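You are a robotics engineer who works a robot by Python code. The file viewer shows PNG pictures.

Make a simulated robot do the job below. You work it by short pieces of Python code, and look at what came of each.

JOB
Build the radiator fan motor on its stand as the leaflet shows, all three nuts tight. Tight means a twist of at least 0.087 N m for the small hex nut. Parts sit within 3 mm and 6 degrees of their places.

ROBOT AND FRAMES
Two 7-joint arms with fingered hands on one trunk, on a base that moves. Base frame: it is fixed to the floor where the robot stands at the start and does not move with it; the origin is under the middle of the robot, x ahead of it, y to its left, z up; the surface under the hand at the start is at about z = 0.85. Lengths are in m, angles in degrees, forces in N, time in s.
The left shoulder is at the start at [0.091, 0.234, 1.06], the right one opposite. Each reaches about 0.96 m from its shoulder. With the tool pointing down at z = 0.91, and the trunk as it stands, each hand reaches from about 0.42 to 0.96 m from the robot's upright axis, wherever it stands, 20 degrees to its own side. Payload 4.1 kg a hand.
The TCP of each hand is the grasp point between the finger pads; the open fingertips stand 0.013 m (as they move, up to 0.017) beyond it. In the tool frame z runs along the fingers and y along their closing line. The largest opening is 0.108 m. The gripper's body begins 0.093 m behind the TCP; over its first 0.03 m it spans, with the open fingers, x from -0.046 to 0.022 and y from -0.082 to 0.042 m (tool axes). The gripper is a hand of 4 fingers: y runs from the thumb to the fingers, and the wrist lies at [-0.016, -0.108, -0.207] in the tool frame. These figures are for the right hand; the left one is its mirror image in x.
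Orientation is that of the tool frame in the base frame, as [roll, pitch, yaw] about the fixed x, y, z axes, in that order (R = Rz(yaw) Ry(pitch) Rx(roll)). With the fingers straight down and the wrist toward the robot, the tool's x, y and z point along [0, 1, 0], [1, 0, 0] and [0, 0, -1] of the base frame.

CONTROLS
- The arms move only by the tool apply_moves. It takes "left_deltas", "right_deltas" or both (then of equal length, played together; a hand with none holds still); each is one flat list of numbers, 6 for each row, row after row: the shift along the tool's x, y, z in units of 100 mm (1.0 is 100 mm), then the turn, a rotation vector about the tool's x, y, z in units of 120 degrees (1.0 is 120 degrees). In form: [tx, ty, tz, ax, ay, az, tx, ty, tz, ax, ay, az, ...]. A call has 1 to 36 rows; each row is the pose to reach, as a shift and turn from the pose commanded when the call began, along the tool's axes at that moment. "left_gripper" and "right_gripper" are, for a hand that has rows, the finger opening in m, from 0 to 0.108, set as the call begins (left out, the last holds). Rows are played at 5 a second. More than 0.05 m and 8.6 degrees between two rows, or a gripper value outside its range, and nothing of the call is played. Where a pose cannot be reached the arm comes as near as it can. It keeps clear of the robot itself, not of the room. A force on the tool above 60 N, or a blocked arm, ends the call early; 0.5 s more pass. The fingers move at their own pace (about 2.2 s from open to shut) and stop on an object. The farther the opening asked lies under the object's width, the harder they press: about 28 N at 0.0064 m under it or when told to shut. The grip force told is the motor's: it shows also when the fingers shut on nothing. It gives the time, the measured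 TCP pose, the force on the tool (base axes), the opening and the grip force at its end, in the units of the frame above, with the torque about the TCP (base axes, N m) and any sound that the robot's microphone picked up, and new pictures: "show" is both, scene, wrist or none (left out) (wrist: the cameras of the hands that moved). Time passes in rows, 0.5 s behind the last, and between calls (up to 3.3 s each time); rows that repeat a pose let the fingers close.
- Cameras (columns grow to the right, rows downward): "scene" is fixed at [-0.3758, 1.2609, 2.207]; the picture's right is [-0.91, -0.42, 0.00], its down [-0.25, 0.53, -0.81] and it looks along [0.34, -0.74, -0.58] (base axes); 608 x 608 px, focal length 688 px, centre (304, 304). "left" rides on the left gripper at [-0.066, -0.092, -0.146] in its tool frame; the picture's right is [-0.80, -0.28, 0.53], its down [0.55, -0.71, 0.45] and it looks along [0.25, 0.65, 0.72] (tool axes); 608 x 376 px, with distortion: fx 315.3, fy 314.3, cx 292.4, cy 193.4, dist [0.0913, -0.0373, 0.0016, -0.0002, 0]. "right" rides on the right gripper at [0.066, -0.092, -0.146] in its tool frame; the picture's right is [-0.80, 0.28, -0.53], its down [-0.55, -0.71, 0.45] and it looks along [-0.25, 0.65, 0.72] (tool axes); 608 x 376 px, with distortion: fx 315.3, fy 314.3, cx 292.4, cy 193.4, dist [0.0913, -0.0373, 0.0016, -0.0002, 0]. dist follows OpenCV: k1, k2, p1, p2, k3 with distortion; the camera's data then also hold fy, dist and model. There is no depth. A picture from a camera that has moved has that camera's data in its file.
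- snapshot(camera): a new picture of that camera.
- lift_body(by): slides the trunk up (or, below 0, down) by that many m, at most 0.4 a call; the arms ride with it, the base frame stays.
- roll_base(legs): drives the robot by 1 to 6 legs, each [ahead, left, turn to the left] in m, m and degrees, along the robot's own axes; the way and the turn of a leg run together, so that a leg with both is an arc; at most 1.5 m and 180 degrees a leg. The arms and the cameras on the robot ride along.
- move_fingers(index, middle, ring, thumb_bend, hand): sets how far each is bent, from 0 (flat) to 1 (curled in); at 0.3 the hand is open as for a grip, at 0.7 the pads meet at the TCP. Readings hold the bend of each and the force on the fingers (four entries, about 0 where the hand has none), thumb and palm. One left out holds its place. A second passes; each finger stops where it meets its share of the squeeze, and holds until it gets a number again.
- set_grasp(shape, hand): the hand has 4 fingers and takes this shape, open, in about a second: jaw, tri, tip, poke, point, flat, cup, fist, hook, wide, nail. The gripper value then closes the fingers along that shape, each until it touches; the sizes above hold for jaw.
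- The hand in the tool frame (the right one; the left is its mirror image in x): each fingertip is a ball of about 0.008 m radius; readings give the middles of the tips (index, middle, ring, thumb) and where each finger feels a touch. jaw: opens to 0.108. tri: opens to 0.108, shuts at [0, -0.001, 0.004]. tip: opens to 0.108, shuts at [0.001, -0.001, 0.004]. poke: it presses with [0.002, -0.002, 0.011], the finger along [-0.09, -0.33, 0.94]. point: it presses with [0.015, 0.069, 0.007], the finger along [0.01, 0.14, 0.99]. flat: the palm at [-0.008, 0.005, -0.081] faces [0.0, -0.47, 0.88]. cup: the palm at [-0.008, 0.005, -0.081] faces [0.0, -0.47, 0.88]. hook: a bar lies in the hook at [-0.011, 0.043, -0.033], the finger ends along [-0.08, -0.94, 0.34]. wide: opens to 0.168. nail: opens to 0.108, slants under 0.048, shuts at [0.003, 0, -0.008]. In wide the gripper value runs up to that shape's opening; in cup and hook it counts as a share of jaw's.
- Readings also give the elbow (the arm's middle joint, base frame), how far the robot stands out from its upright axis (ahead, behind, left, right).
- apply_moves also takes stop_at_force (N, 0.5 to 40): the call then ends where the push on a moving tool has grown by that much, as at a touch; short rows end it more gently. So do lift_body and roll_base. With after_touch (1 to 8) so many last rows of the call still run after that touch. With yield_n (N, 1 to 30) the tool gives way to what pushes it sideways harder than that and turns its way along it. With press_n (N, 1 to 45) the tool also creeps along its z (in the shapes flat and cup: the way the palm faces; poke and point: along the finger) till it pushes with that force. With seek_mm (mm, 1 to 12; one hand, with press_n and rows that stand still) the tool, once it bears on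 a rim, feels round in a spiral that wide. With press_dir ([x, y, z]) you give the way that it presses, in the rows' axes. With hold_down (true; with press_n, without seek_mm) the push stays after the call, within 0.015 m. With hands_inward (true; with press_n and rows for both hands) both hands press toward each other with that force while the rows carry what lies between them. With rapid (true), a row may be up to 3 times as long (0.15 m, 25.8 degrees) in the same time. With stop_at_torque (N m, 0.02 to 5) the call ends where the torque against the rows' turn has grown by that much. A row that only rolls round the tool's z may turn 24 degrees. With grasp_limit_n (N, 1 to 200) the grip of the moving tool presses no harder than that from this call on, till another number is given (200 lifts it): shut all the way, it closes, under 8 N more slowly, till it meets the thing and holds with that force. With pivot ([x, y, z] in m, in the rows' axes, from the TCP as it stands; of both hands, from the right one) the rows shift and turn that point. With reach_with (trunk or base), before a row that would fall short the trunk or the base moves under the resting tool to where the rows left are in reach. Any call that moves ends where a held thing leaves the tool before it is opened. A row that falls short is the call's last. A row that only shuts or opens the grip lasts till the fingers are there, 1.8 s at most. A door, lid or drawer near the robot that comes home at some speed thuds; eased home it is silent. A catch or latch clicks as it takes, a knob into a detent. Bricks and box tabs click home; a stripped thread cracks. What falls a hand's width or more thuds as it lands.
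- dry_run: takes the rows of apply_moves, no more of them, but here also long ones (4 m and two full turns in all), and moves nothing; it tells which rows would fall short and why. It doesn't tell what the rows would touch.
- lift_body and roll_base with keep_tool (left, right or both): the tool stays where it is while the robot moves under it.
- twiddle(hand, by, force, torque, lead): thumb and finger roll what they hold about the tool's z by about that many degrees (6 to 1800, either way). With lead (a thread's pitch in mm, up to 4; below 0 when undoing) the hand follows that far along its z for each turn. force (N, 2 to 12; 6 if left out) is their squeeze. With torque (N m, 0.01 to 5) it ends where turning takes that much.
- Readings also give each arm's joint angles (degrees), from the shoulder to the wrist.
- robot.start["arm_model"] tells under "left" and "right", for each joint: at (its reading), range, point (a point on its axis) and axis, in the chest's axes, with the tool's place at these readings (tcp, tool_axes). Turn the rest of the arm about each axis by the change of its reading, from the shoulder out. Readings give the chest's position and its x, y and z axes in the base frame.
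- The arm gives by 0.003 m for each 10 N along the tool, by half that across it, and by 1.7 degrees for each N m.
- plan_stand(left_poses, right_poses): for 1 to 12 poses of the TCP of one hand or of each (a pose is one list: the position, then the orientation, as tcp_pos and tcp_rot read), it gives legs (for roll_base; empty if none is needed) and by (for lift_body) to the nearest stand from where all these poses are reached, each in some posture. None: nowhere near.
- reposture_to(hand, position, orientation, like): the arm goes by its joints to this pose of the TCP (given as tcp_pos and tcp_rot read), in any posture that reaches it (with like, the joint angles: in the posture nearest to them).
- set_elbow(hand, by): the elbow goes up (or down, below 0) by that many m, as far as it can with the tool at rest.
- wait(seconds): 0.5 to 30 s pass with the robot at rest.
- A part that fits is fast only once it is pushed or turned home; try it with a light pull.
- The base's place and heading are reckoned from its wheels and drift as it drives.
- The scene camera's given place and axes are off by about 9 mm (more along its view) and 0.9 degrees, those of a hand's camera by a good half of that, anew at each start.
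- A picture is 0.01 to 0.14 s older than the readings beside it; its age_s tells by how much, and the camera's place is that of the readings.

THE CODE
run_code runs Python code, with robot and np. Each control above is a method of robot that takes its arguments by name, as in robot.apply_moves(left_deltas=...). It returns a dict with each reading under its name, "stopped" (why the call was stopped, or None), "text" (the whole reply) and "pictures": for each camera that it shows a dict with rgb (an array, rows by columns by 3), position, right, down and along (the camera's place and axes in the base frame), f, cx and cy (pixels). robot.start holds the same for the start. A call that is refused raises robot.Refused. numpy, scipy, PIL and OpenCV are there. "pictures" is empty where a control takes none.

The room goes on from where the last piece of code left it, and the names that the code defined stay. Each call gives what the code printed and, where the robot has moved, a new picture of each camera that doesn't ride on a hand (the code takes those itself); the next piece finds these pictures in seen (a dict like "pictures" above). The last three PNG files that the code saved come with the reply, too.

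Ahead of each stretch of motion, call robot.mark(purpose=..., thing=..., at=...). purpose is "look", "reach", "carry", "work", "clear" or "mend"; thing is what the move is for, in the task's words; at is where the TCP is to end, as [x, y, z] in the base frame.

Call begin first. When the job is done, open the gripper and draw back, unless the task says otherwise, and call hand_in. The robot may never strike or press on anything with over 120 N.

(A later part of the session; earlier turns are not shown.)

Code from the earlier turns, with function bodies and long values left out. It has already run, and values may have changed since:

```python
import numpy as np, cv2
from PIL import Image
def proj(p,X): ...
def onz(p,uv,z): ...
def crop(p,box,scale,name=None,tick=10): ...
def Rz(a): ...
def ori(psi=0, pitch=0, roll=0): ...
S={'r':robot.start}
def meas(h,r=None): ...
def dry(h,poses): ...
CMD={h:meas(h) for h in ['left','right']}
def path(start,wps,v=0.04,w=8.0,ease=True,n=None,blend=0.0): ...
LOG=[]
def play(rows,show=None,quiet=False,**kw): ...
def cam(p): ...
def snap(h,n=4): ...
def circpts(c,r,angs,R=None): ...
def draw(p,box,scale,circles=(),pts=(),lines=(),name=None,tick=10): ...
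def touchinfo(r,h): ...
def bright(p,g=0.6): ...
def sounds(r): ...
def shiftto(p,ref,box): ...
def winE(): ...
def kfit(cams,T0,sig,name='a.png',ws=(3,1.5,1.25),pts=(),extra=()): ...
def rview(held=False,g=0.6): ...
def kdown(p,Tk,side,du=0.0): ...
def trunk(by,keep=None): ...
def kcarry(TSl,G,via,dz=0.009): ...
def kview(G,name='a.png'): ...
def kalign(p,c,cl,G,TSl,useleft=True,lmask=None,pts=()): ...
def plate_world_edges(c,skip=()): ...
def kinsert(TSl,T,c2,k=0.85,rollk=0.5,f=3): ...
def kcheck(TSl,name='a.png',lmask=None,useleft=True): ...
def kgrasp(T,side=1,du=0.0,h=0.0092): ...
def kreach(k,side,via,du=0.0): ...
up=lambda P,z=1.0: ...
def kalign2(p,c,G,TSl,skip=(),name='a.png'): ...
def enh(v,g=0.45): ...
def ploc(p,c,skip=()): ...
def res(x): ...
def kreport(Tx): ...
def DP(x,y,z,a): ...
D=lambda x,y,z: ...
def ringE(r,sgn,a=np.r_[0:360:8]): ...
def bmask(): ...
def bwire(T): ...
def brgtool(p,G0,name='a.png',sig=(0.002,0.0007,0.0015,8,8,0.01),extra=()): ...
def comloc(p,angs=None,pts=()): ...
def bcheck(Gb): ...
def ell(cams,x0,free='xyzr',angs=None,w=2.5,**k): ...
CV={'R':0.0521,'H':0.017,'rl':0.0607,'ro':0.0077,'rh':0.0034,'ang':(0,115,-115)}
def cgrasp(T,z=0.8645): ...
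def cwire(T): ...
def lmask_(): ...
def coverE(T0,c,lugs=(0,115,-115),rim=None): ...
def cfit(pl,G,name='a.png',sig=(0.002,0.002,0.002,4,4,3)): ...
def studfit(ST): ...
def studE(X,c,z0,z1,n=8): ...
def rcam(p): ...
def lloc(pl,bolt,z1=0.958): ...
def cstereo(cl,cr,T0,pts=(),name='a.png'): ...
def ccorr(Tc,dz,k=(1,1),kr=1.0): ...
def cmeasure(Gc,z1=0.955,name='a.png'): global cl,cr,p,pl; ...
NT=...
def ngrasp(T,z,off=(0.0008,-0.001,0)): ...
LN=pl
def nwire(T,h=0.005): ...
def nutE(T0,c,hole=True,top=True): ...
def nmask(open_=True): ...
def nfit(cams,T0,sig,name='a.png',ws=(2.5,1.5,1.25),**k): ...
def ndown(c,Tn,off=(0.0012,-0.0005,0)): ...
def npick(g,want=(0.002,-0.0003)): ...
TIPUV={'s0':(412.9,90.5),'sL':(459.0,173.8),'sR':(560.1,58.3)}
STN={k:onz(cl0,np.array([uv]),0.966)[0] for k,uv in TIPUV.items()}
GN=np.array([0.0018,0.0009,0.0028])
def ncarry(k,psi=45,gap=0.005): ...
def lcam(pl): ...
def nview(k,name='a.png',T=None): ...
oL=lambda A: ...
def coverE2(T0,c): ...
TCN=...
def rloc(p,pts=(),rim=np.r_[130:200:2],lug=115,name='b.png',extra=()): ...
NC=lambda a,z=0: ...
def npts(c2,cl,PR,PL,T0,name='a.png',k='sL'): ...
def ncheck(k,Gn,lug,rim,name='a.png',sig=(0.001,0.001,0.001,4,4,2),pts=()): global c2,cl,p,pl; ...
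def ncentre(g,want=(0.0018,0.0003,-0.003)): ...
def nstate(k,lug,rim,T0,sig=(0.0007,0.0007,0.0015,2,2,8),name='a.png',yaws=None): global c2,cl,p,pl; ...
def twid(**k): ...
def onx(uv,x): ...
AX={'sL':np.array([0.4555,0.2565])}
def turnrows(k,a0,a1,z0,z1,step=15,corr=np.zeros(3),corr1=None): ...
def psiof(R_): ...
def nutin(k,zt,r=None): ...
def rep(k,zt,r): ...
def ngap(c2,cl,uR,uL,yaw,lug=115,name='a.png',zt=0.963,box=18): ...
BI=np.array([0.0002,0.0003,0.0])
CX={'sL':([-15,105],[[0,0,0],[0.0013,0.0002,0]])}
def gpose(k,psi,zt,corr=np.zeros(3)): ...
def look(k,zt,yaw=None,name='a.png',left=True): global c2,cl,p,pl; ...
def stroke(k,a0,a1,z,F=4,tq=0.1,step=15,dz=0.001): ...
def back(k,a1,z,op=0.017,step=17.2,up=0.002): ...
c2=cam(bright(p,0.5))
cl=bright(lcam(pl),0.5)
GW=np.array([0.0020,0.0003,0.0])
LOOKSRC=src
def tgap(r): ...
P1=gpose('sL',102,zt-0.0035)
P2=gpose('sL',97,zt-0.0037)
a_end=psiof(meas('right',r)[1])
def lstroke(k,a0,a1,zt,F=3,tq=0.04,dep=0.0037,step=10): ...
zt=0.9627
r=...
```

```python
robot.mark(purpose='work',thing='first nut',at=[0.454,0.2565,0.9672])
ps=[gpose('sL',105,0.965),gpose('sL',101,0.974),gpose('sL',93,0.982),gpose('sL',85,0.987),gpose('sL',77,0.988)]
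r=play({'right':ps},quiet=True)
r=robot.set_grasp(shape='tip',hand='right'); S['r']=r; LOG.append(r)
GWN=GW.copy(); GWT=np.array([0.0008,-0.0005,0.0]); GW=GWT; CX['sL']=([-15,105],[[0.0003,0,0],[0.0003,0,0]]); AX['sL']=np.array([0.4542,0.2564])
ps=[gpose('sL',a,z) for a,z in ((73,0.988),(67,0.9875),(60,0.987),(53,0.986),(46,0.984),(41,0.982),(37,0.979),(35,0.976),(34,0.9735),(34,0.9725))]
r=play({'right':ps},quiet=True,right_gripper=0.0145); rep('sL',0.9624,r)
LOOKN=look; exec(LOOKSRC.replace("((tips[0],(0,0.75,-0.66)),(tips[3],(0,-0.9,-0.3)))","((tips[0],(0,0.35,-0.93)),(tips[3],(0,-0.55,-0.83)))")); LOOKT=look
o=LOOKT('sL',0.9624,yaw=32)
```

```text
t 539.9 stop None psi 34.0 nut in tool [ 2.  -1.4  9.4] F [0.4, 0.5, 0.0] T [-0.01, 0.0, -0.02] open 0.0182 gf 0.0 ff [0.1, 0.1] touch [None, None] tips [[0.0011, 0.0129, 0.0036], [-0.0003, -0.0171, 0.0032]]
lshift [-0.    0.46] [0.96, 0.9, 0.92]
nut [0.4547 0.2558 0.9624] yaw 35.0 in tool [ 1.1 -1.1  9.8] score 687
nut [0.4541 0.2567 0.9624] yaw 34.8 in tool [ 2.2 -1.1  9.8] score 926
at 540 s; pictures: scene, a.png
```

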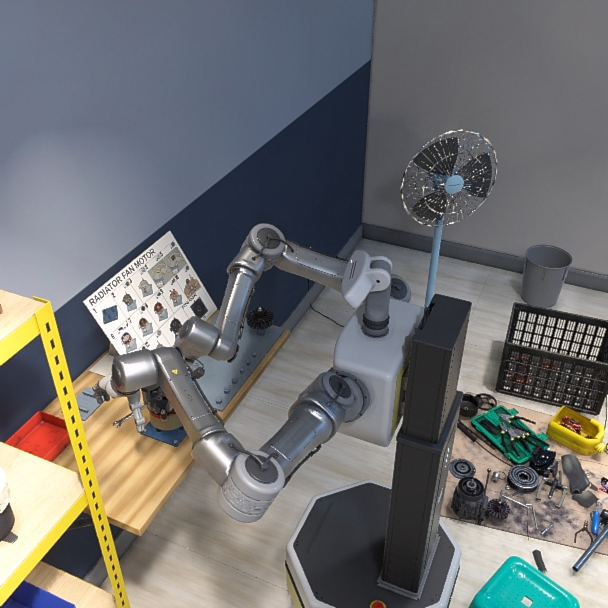

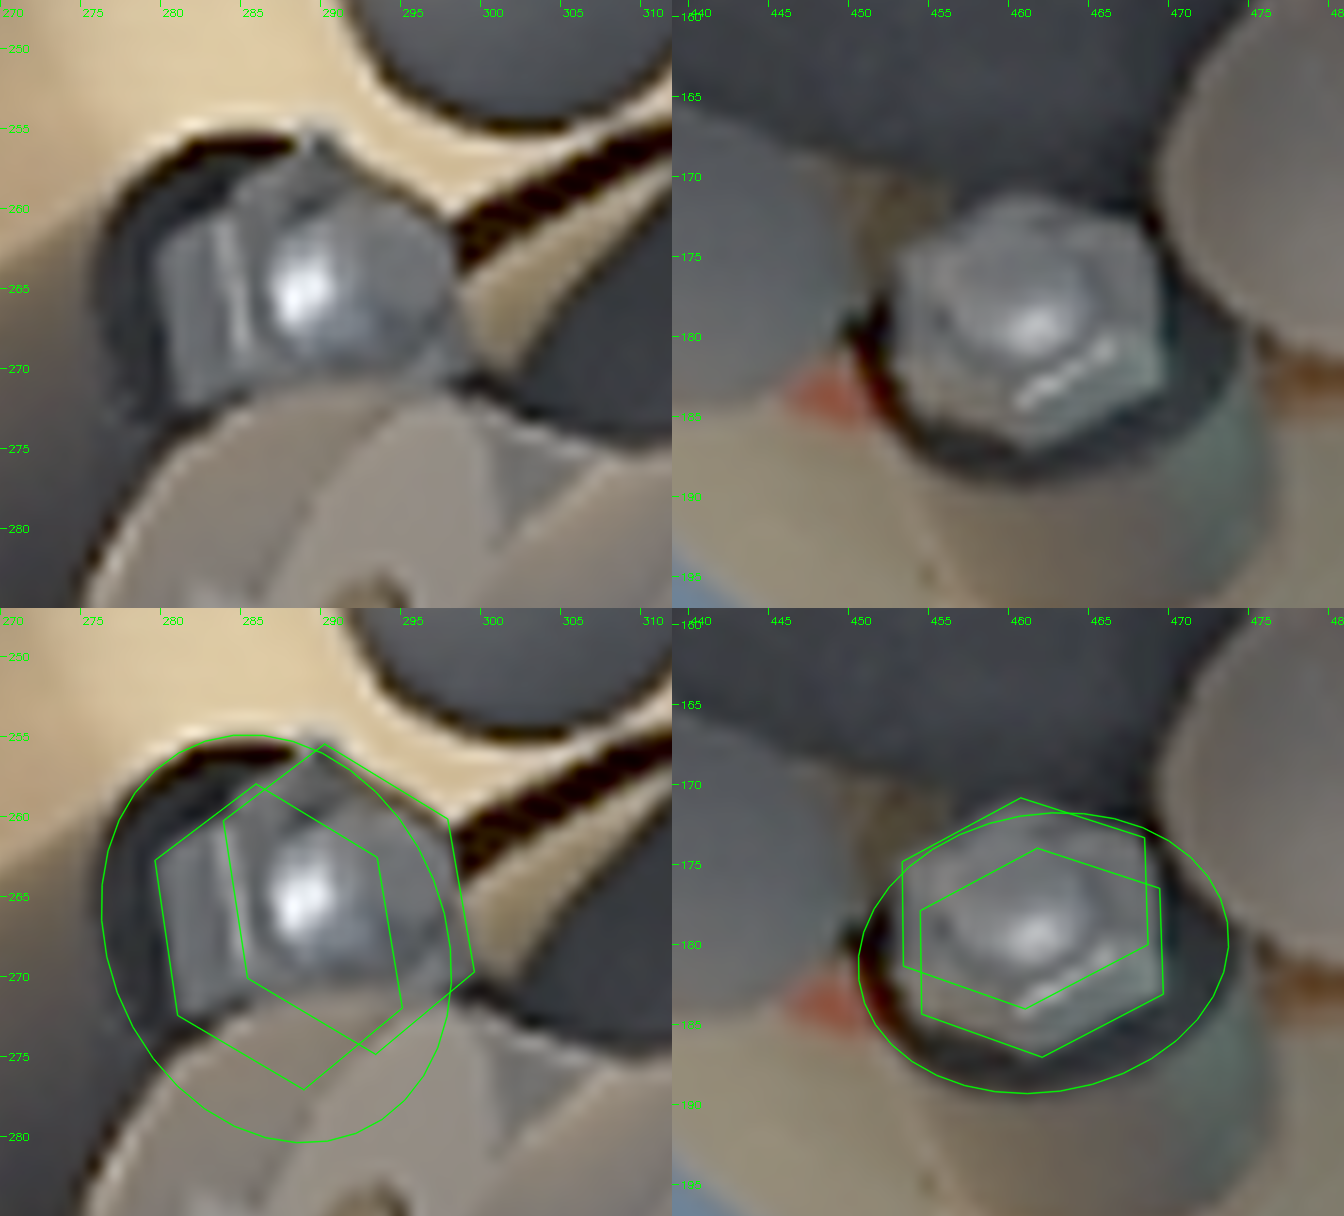

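```python
cc=ori(34,0)@np.array([0.0006,-0.0002,0]); ZD=0.9670
r=play({'right':[gpose('sL',34,0.970,cc),gpose('sL',34,0.968,cc),gpose('sL',34,ZD,cc)]},quiet=True,stop_at_force=3); rep('sL',0.9624,r)
if not r['stopped'] and abs(r['right_force'][2])<2:
    r=play({'right':[CMD['right']]},quiet=True,right_gripper=0.0,grasp_limit_n=18); rep('sL',0.9624,r); print(tgap(r))
```

```text
t 541.0 stop None psi 34.1 nut in tool [ 1.1 -0.8  4.6] F [0.7, -1.0, -0.4] T [0.01, -0.02, -0.01] open 0.0145 gf 0.0 ff [0.0, 0.2] touch [None, None] tips [[-0.0004, 0.0147, 0.0034], [0.0001, -0.016, 0.003]]
t 542.1 stop None psi 34.0 nut in tool [-0.7 -1.3 10. ] F [1.8, 3.2, 14.6] T [0.09, 0.01, -0.01] open 0.0018 gf 5.1 ff [16.6, 9.0] touch [[0.0018, 0.001, 0.0079], [0.0008, -0.0014, 0.0042]] tips [[0.003, 0.0035, 0.0034], [0.0017, -0.0062, 0.0023]]
9.700000000000001
at 542 s; pictures: scene
```

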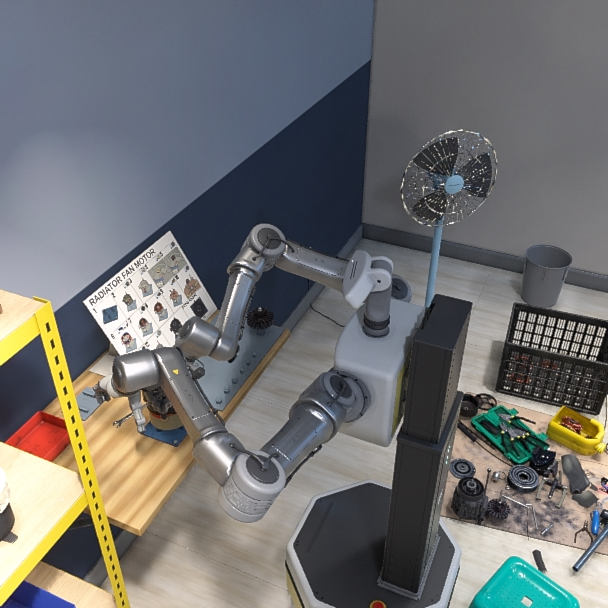

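```python
def tpose(k,psi,zc,pit=2.5,off=(0.0012,-0.0007,0.0037),corr=np.zeros(3)):
    R_=ori(psi,pit); return (np.r_[AX[k],zc]-R_@np.array(off)-BI+corr,R_)
def trep(k,r):
    p_,R_=meas('right',r); W=lambda v:None if v is None else np.r_[(p_+BI+R_@np.array(v))-np.r_[AX[k],0.9574]]*1000
    f=lambda w:None if w is None else 'r%.1f a%.0f h%.1f'%(np.hypot(w[0],w[1]),np.degrees(np.arctan2(w[1],w[0]))%180,w[2])
    t=r.get('right_touch') or [None]*4; F=np.array(r['right_force']); Tz=r['right_wrist_torque'][2]+np.cross(p_+BI-np.r_[AX[k],0.96],F)[2]
    print('t %.1f'%r['time_s'],r['stopped'],'psi %.1f'%psiof(R_),'F',F,'Tz %.3f'%Tz,'open',r['right_opening'],'gf',r['right_gripper_force'],'ff',[r['right_finger forces'][i] for i in (0,4)],'| tips',[f(W(r['right_fingertips'][i])) for i in (0,3)],'gap %.1f'%tgap(r),'| touch',[f(W(t[i])) for i in (0,3)]); sounds(r)
robot.mark(purpose='mend',thing='first nut',at=[0.454,0.2565,0.966])
r=play({'right':[tpose('sL',34,0.9655,1.2),tpose('sL',34,0.9645),tpose('sL',34,0.9635),tpose('sL',34,0.9625)]},quiet=True,right_gripper=0.010); trep('sL',r)
r=play({'right':[CMD['right']]},quiet=True,right_gripper=0.0,grasp_limit_n=4); trep('sL',r)
```

```text
t 543.6 None psi 34.2 F [-0.6 -0.5  0.1] Tz -0.013 open 0.0072 gf 0.1 ff [0.0, 0.3] | tips ['r13.6 a24 h4.6', 'r23.1 a49 h3.5'] gap 35.8 | touch [None, 'r24.1 a63 h0.9']
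t 544.3 None psi 34.2 F [-4.5  4.1 19.2] Tz 0.067 open 0.005 gf 3.8 ff [0.1, 0.1] | tips ['r7.5 a35 h9.9', 'r8.1 a37 h9.7'] gap 15.6 | touch [None, None]
at 544 s; pictures: scene
```

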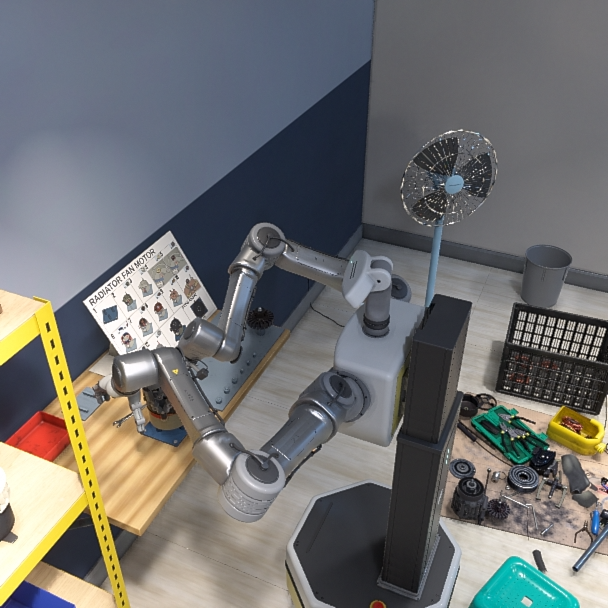

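```python
print(LOG[-2]['text'][LOG[-2]['text'].find('right_tcp'):][:700]); print(r['text'][r['text'].find('right_tcp'):][:700])
ims=[]
for i in range(2):
    p=snap('right'); pl=snap('left'); c2=cam(bright(p,0.5)); cl=bright(lcam(pl),0.5)
    ims.append(np.hstack([crop(c2,(245,220,345,310),8,tick=10),crop(cl,(415,130,515,220),8,tick=10)]))
Image.fromarray(np.vstack(ims)).save('a.png')
```

```text
right_tcp_pos: [0.456, 0.2535, 0.9666]
right_tcp_rot: [177.7, 0.0, 124.2]
right_force: [-0.6, -0.5, 0.1]
right_wrist_torque: [0.03, -0.03, -0.01]
right_opening: 0.0072
right_gripper_force: 0.1
right_shape: tip
right_bend: [0.65, 0.93, 0.95, 0.69]
right_finger forces: [0.0, 0.0, 0.0, 0.0, 0.3, 0.0]
right_fingertips: [[0.0008, 0.013, 0.0051], [-0.0083, -0.004, -0.0505], [-0.0272, -0.0074, -0.06], [-0.0025, -0.0228, 0.0048]]
right_touch: [-, -, -, [-0.0083, -0.0217, 0.0074]]
right_joint angles: [120.6, 9.4, -87.2, 95.5, 73.0, -61.1, 88.7]
right_elbow: [0.3711, -0.165, 1.2364]
right joints allow a turn about the tool's z of: [20.0, -110.0]
trunk travel left (down, up): [-0.551, 0.389]
robot x, y
right_tcp_pos: [0.4559, 0.2559, 0.9705]
right_tcp_rot: [177.4, -0.1, 124.2]
right_force: [-4.5, 4.1, 19.2]
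right_mean force: [-1.07, 0.52, 4.66]
right_wrist_torque: [0.61, 0.18, 0.06]
right_opening: 0.005
right_gripper_force: 3.8
right_shape: tip
right_bend: [0.7, 0.94, 0.96, 0.67]
right_finger forces: [0.1, 0.0, 0.0, 0.1, 0.1, 0.1]
right_fingertips: [[0.0013, 0.0059, 0.0035], [-0.0088, -0.0034, -0.0529], [-0.0276, -0.0069, -0.0607], [0.0009, -0.0097, 0.003]]
right_joint angles: [120.8, 9.4, -86.9, 95.3, 73.1, -61.1, 88.4]
right_elbow: [0.37, -0.1637, 1.2382]
right joints allow a turn about the tool's z of: [20.0, -110.0]
trunk travel left (down, up): [-0.551, 0.389]
robot x, y, heading: [-0
lshift [-0.3   0.23] [0.93, 0.96, 0.96]
lshift [-0.3   0.23] [0.93, 0.96, 0.96]
at 544 s; pictures: a.png
```

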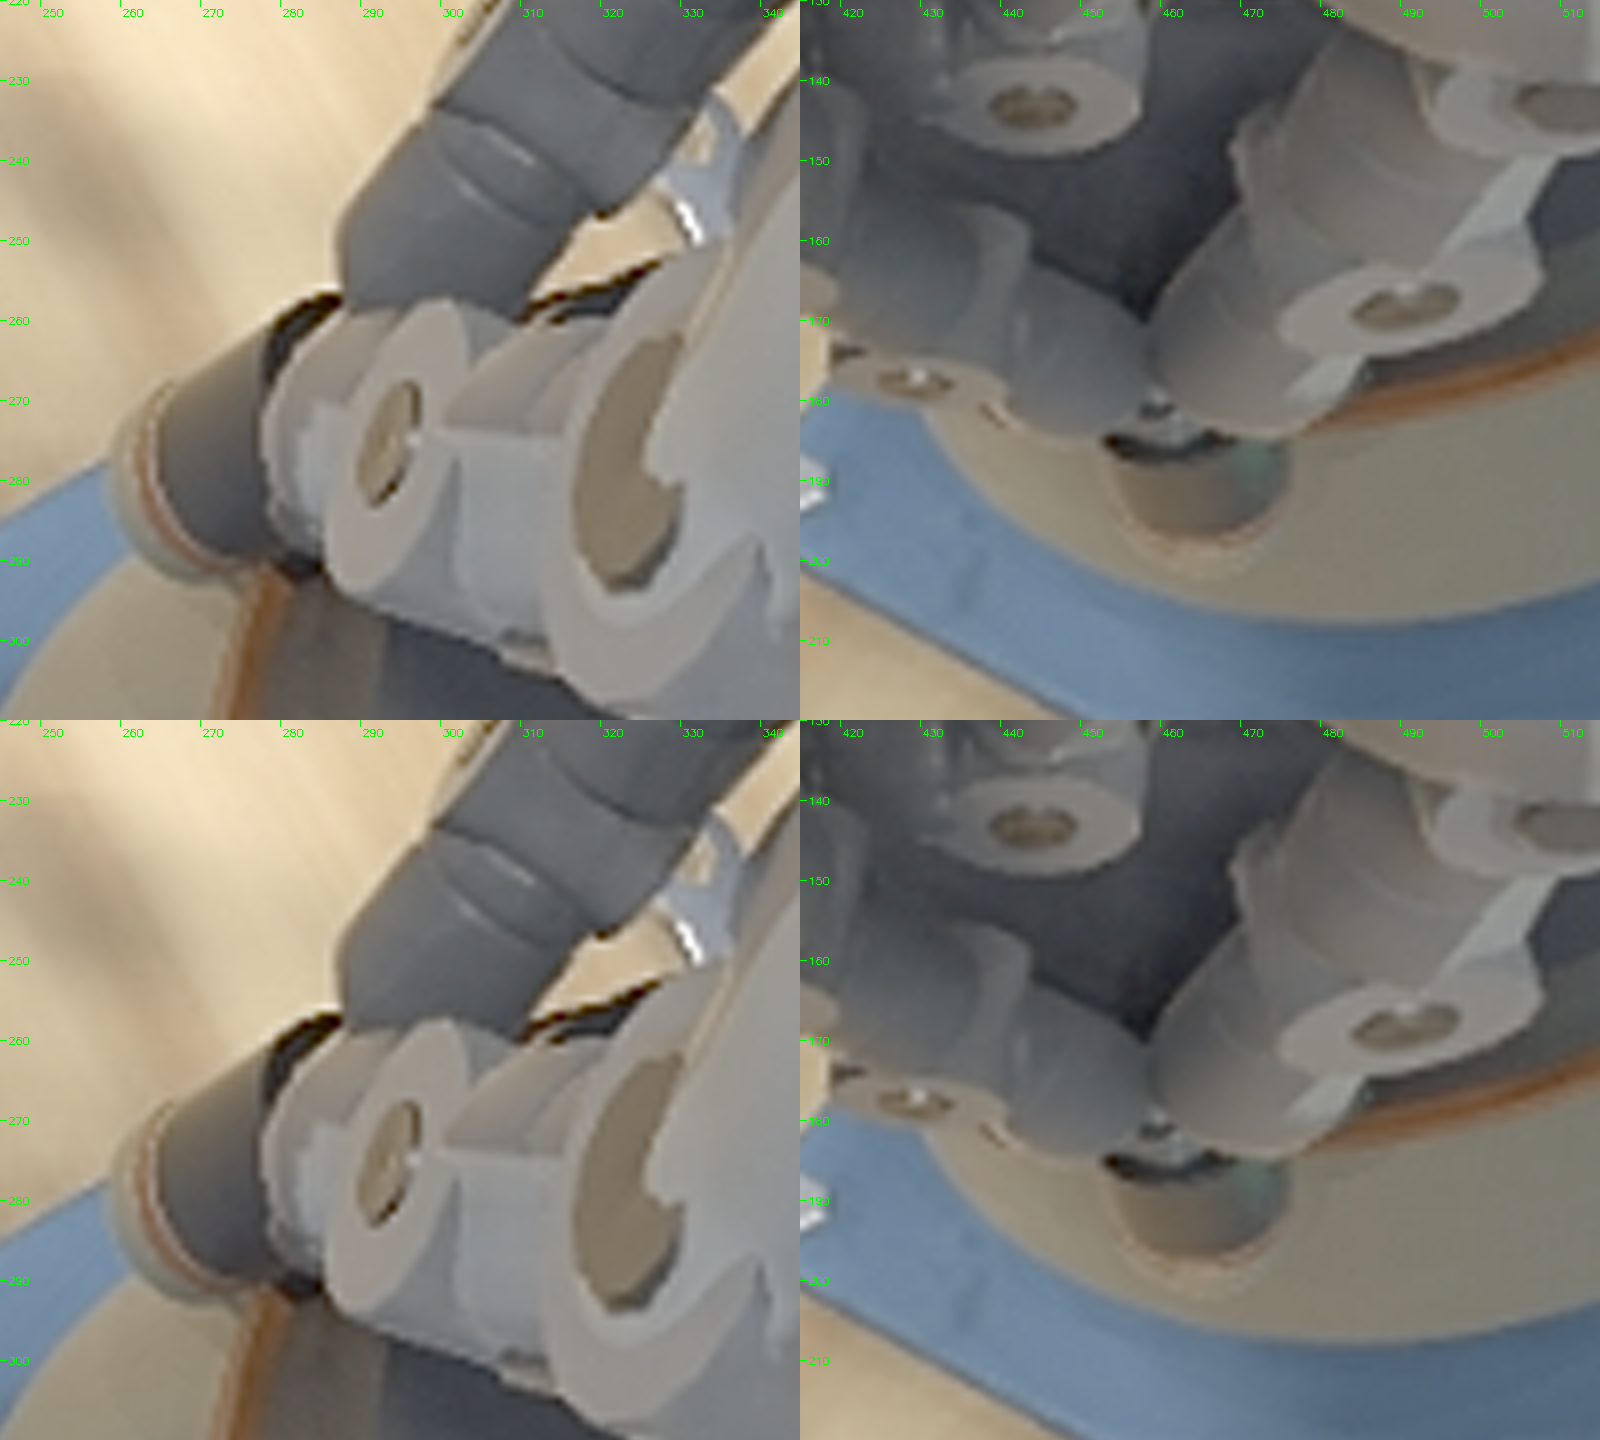

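```python
robot.mark(purpose='clear',thing='first nut',at=[0.456,0.255,0.992])
ps=[tpose('sL',34,0.9675),tpose('sL',34,0.972,1.5),tpose('sL',36,0.980,0.5),tpose('sL',39,0.989,0)]
r=play({'right':ps},quiet=True,right_gripper=0.018); trep('sL',r)
o=LOOKT('sL',0.9624,yaw=32)
Image.fromarray(np.hstack([bright(p,0.6)['rgb'],bright(pl,0.5)['rgb']]).astype(np.uint8)).resize((1824,564),Image.BICUBIC).save('b.png')
```

```text
t 545.6 None psi 39.2 F [-0.1  0.4 -0.9] Tz 0.021 open 0.0195 gf 0.0 ff [0.0, 0.0] | tips ['r19.4 a32 h30.8', 'r16.3 a48 h32.1'] gap 35.4 | touch [None, None]
lshift [0.15 0.55] [0.96, 0.94, 0.89]
nut [0.4546 0.2553 0.9624] yaw 36.3 in tool [ 1.5 -2.3 29.4] score 669
nut [0.4544 0.2561 0.9624] yaw 36.5 in tool [ 2.2 -1.9 29.4] score 929
at 546 s; pictures: scene, a.png, b.png
```

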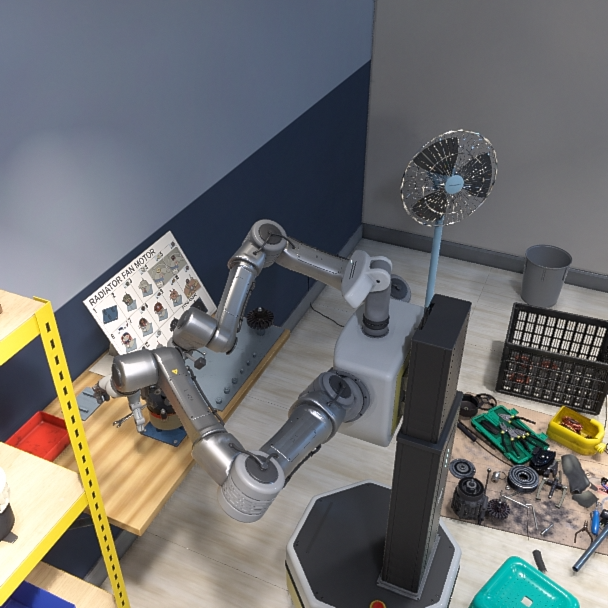

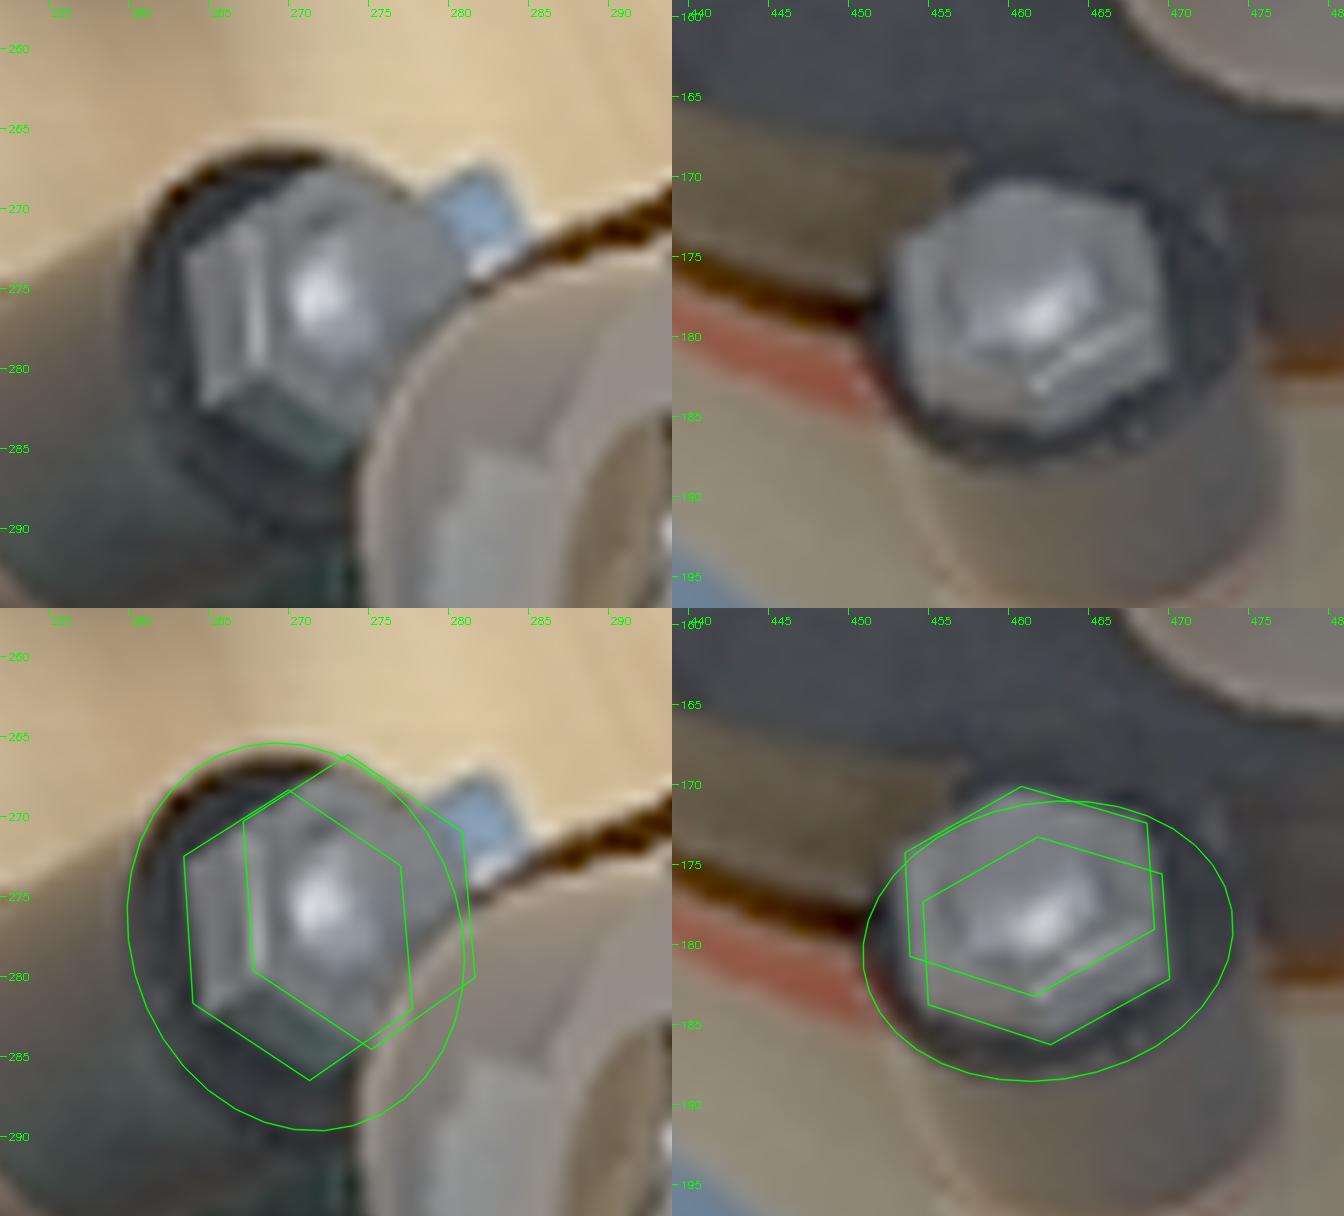

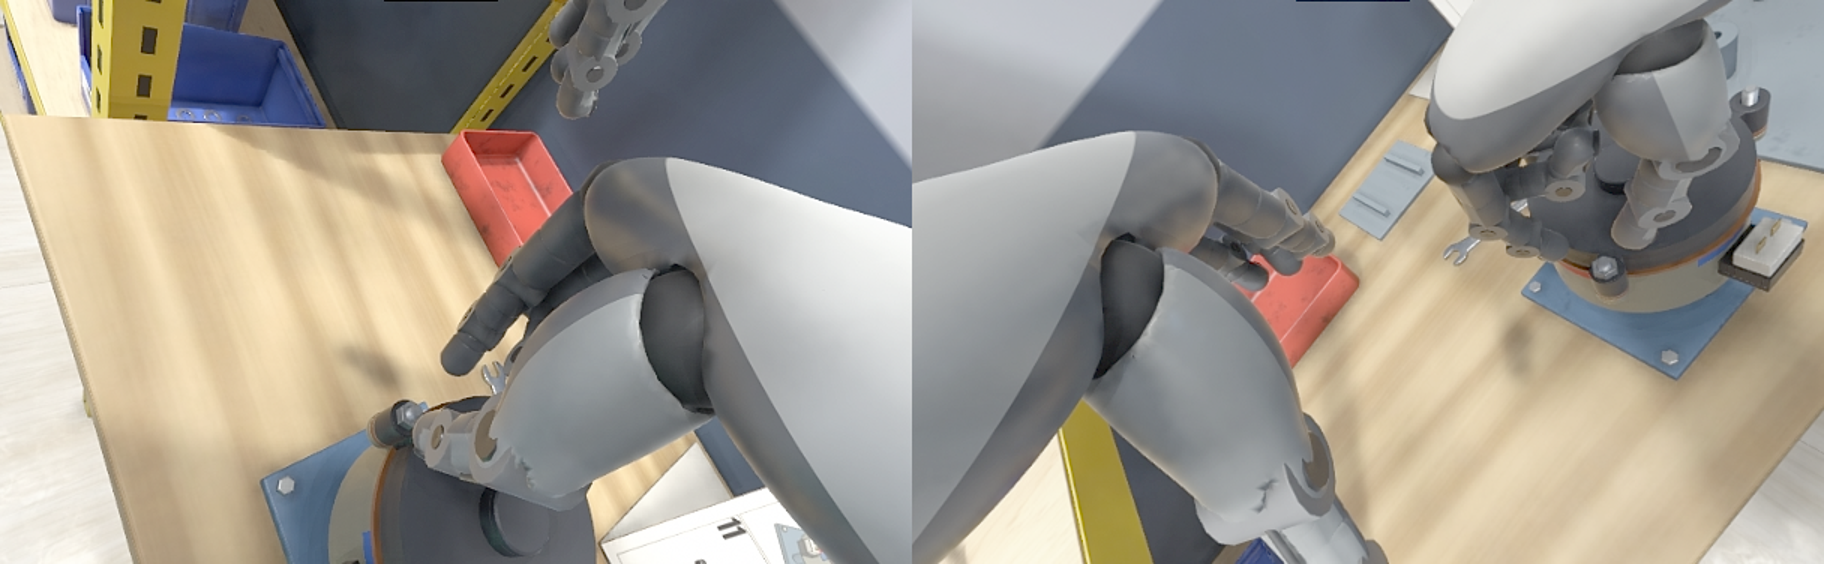

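```python
print(GN,NT)
r=robot.set_grasp(shape='nail',hand='right'); S['r']=r; LOG.append(r)
Pn,Rn=ngrasp(NT[2],0.8605); robot.mark(purpose='reach',thing='second nut',at=[float(v) for v in Pn.round(4)])
wps=[(np.array([0.485,0.15,1.0]),Rn),(np.array([0.52,0.05,0.985]),Rn),(Pn+[-0.002,0.008,0.045],Rn),(Pn+[0,0,0.022],Rn)]
ps=path(CMD['right'],wps,0.03,6,blend=0.8)+[(Pn+[0,0,0.018],Rn)]
t=dry('right',ps); print(len(ps),t[:80]); assert t.startswith('every row')
r=play({'right':ps},right_gripper=0.021); touchinfo(r,'right')
p=snap('right'); c=bright(cam(p),0.6); c['emask']=nmask(); Tn=nfit([c],NT[2],(0.002,0.002,0.0002,0.05,0.05,2))
pl=snap('left'); PL_FREE=pl; Image.fromarray(bright(pl,0.5)['rgb'].astype(np.uint8)).resize((1824,1128),Image.BICUBIC).save('b.png')
```

```text
[0.0018 0.0009 0.0028] {1: (array([ 0.4972, -0.0473,  0.861 ]), array([[ 0.67559021, -0.73727734,  0.        ],
       [ 0.73727734,  0.67559021,  0.        ],
       [ 0.        ,  0.        ,  1.        ]])), 2: (array([ 0.5413, -0.0344,  0.861 ]), array([[ 0.7193398 , -0.69465837,  0.        ],
       [ 0.69465837,  0.7193398 ,  0.        ],
       [ 0.        ,  0.        ,  1.        ]])), 3: (array([ 0.5467, -0.0882,  0.861 ]), array([[ 0.22495105, -0.97437006,  0.        ],
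       [ 0.97437006,  0.22495105,  0.        ],
       [ 0.        ,  0.        ,  1.        ]]))}
14 every row is in reach
right fingertips at the last pose, as now bent (base frame
t=549.8 stopped=None
 right p=[0.5421, -0.0338, 0.8792] rpy=[-179.8, -0.2, 134.0] psi=44.0 F=[0.3, -1.0, 1.1] T=[0.03, 0.0, 0.01] open=0.0218 gf=0.1 elbow=[0.3936, -0.4477, 1.1656] q=[98.8, 47.4, -94.0, 121.4, 60.4, -47.9, 66.4]
  right joints allow a turn about the tool's z of: [150.0, -210.0]
  meas-cmd right [-0.5  0.5  0.7] [0.   0.28 0.  ]
 tips [[0.0022, 0.0191, -0.0076], [-0.0088, -0.0048, -0.0509], [-0.0267, -0.0068, -0.0586], [0.0001, -0.0188, -0.0084]] ff [0.1, 0.0, 0.0, 0.1, 0.0, 0.1] bend [0.7, 0.93, 0.95, 0.3]
pose [ 0.5417 -0.0343  0.861 ] yaw 44.01 zaxis [-0. -0.] n 34 med px 0.36 sd [0.15 0.09 0.2 ] [0.05 0.05 1.71]
at 550 s; pictures: scene, a.png, b.png
```

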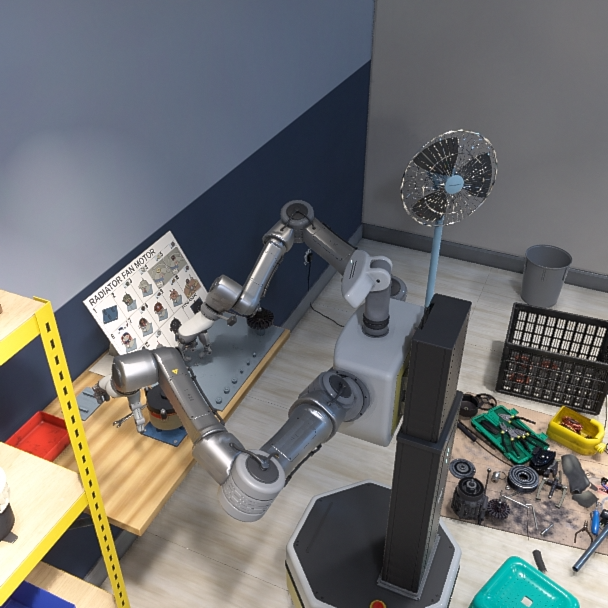

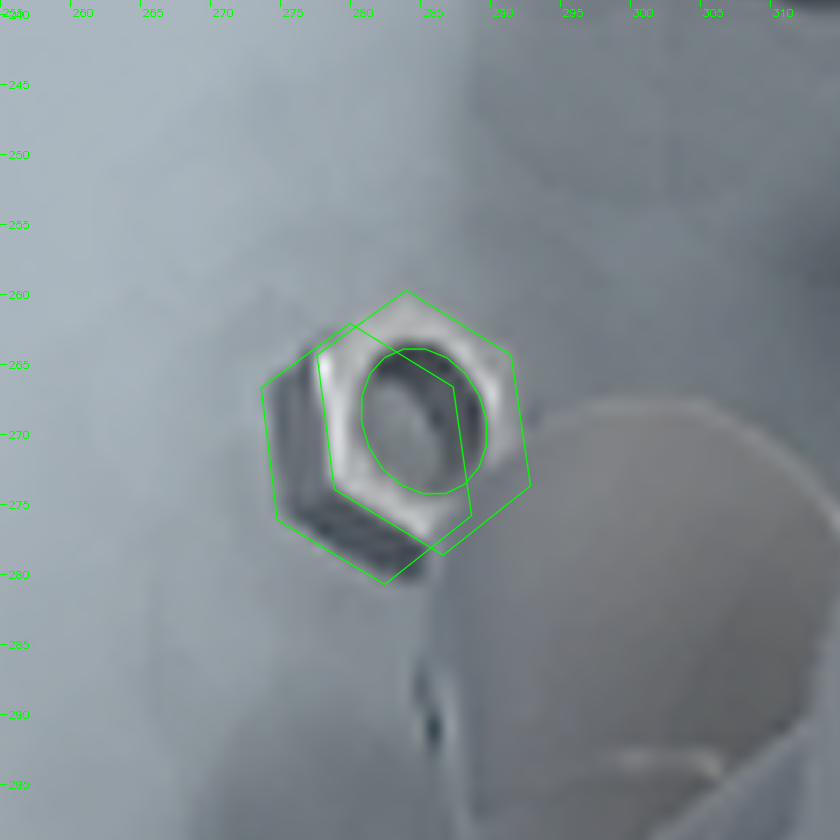

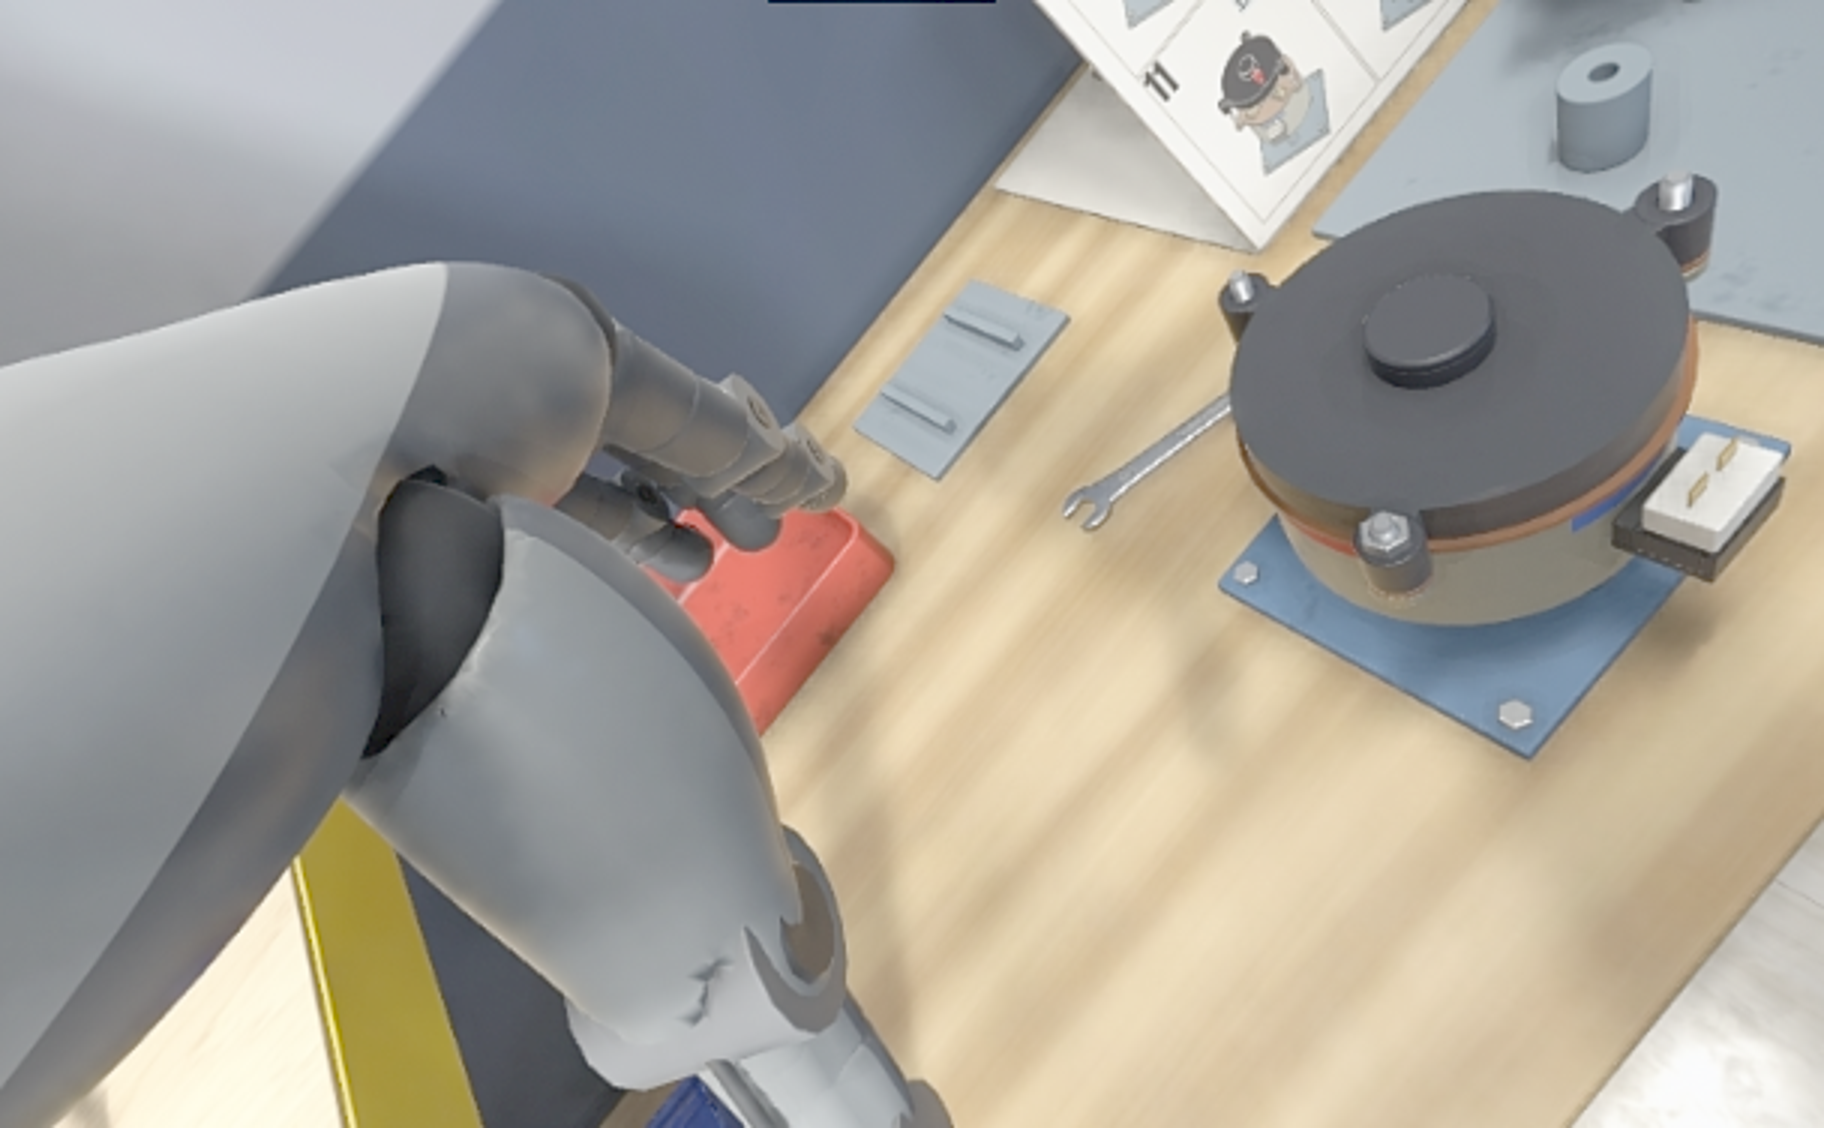

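```python
print(TIPUV); cl=bright(lcam(PL_FREE),0.5); c0=cam(LN)
for k in ('s0','sR','sL'):
    u=proj(c0,STN[k])[0]; b=(int(u[0]-9),int(u[1]-6),int(u[0]+9),int(u[1]+12))
    s,m=shiftto(PL_FREE,LN,b); print(k,u.round(1),np.round(s,2),round(m,2), 'new xy',onz(cl,np.array([u+s]),STN[k][2])[0].round(4),'old',STN[k].round(4))
ims=[]
for k in ('s0','sR','sL'):
    u=proj(cl,STN[k])[0].round().astype(int); b=(u[0]-18,u[1]-12,u[0]+18,u[1]+26); X=STN[k]
    ims.append(np.vstack([draw(q,b,16,lines=[circpts(tuple(X),0.002,np.r_[0:361:20]),circpts((X[0],X[1],0.9574),0.003,np.r_[0:361:20]),circpts((X[0],X[1],0.9574),CV['ro'],np.r_[0:361:10])],tick=5) for q in (bright(c0,0.5),cl)]))
Image.fromarray(np.hstack(ims)).save('a.png')
```

```text
{'s0': (412.9, 90.5), 'sL': (459.0, 173.8), 'sR': (560.1, 58.3)}
lshift [-0.05  0.29] [0.95, 0.98, 0.92]
s0 [412.9  90.5] [-0.71  0.74] 0.97 new xy [0.5405 0.1999 0.966 ] old [0.5402 0.1993 0.966 ]
sR [560.1  58.3] [-1.24 -1.22] 0.98 new xy [0.454  0.1447 0.966 ] old [0.4526 0.1459 0.966 ]
sL [459.  173.8] [-0.03 -0.05] 0.67 new xy [0.4552 0.2564 0.9664] old [0.455  0.2566 0.9664]
at 550 s; pictures: a.png
```

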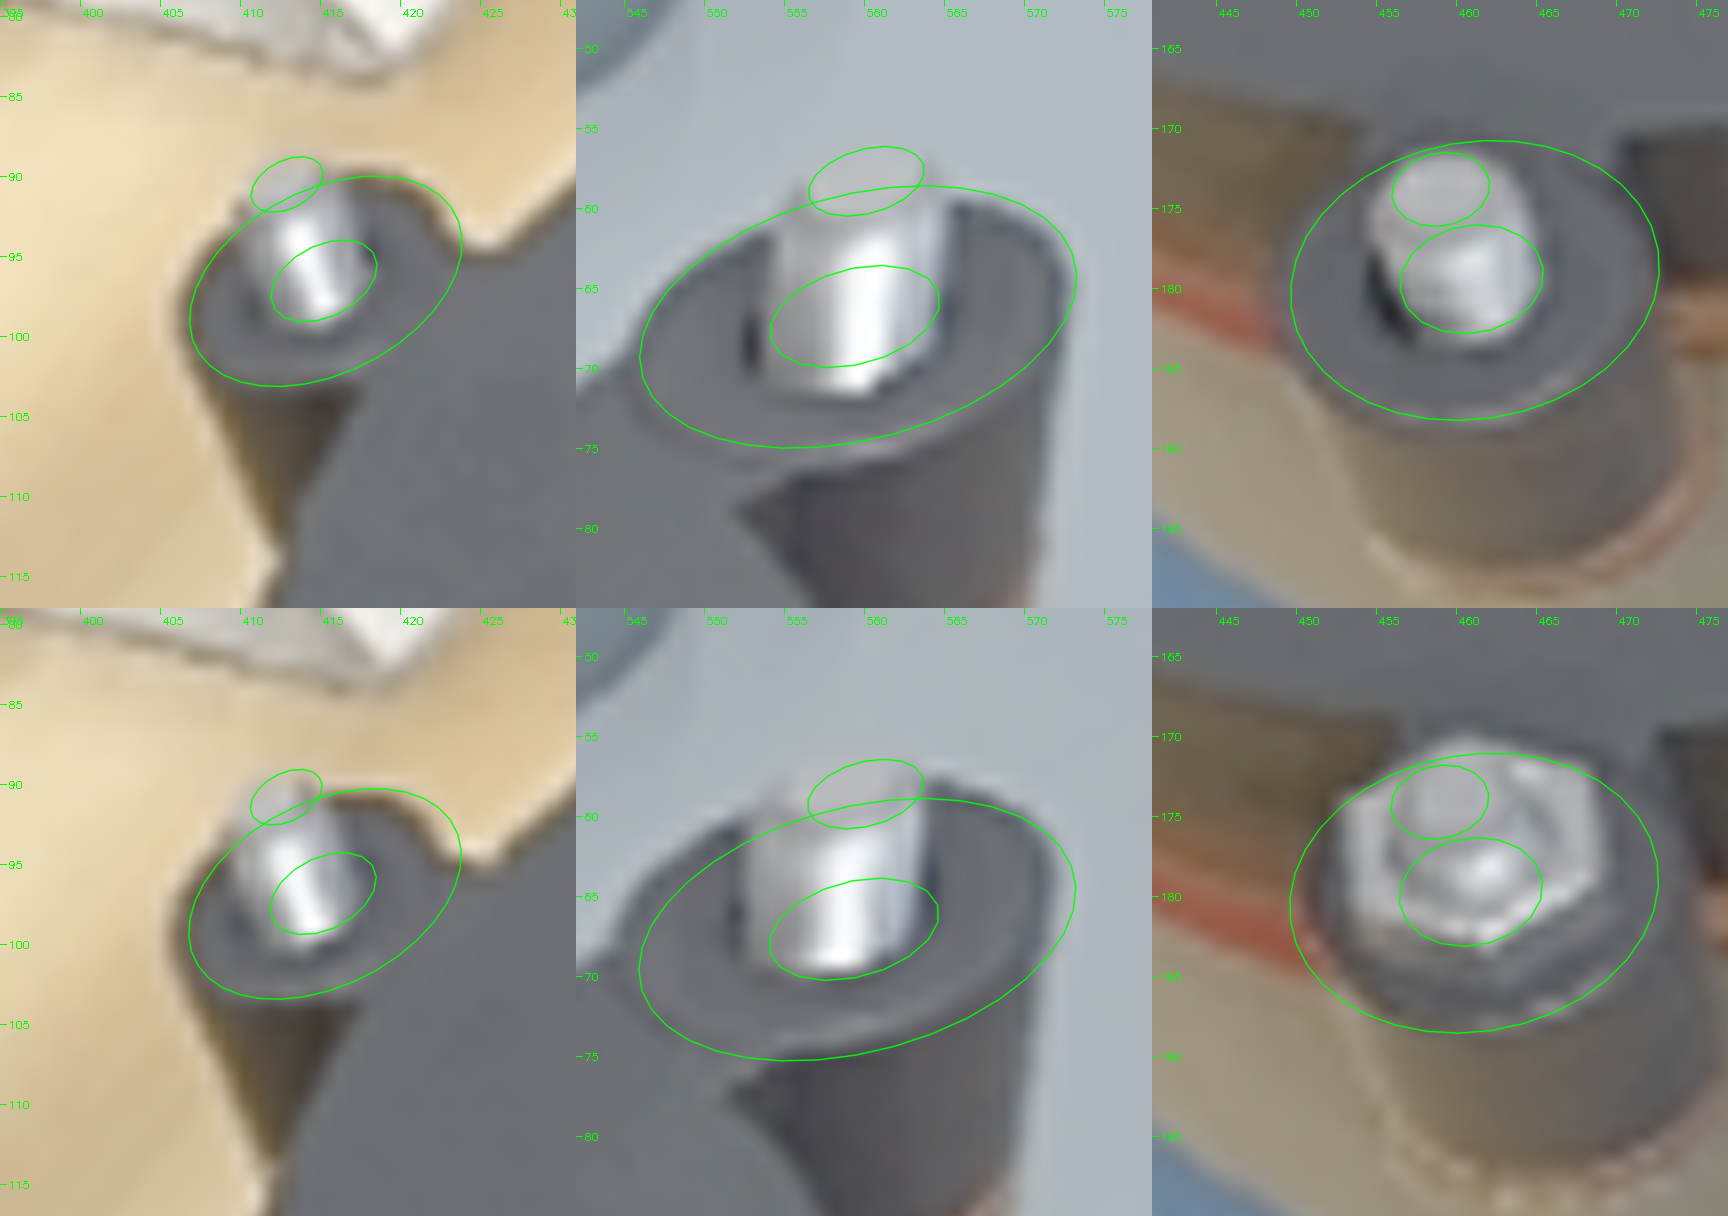

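```python
STN0=dict(STN); TCN0=TCN
STN={'s0':np.array([0.5405,0.1999,0.9662]),'sR':np.array([0.4537,0.1450,0.9662]),'sL':np.array([0.4544,0.2562,0.9664])}
TCN=(TCN0[0]+[0.0003,-0.0003,0],Rz(0.9)@TCN0[1])
p,c,Tn,g=ndown(c,Tn)
```

```text
track [0.5 0.2 0.4]
t=551.2 stopped=None
 right p=[0.5439, -0.0333, 0.8616] rpy=[-179.8, -0.2, 134.0] psi=44.0 F=[0.0, -0.1, -0.5] T=[0.01, -0.01, -0.01] open=0.0218 gf=0.2 elbow=[0.3984, -0.4493, 1.1523] q=[96.6, 46.7, -94.5, 121.1, 57.5, -47.9, 67.2]
  right joints allow a turn about the tool's z of: [120.0, -30.0]
  meas-cmd right [1.3 1.6 1.1] [ 0.    0.28 -0.01]
 tips [[0.0022, 0.0191, -0.0076], [-0.0088, -0.0048, -0.0509], [-0.0267, -0.0068, -0.0586], [0.0001, -0.0188, -0.0084]] ff [0.0, 0.1, 0.1, 0.0, 0.0, 0.0] bend [0.7, 0.93, 0.95, 0.3]
pose [ 0.5422 -0.0341  0.8609] yaw 44.05 zaxis [-0.  0.] n 38 med px 0.23 sd [0.23 0.08 0.29] [0.05 0.05 0.94]
nut in tool [ 2.  -1.2  0.2] yaw 0.1
at 551 s; pictures: scene, a.png
```

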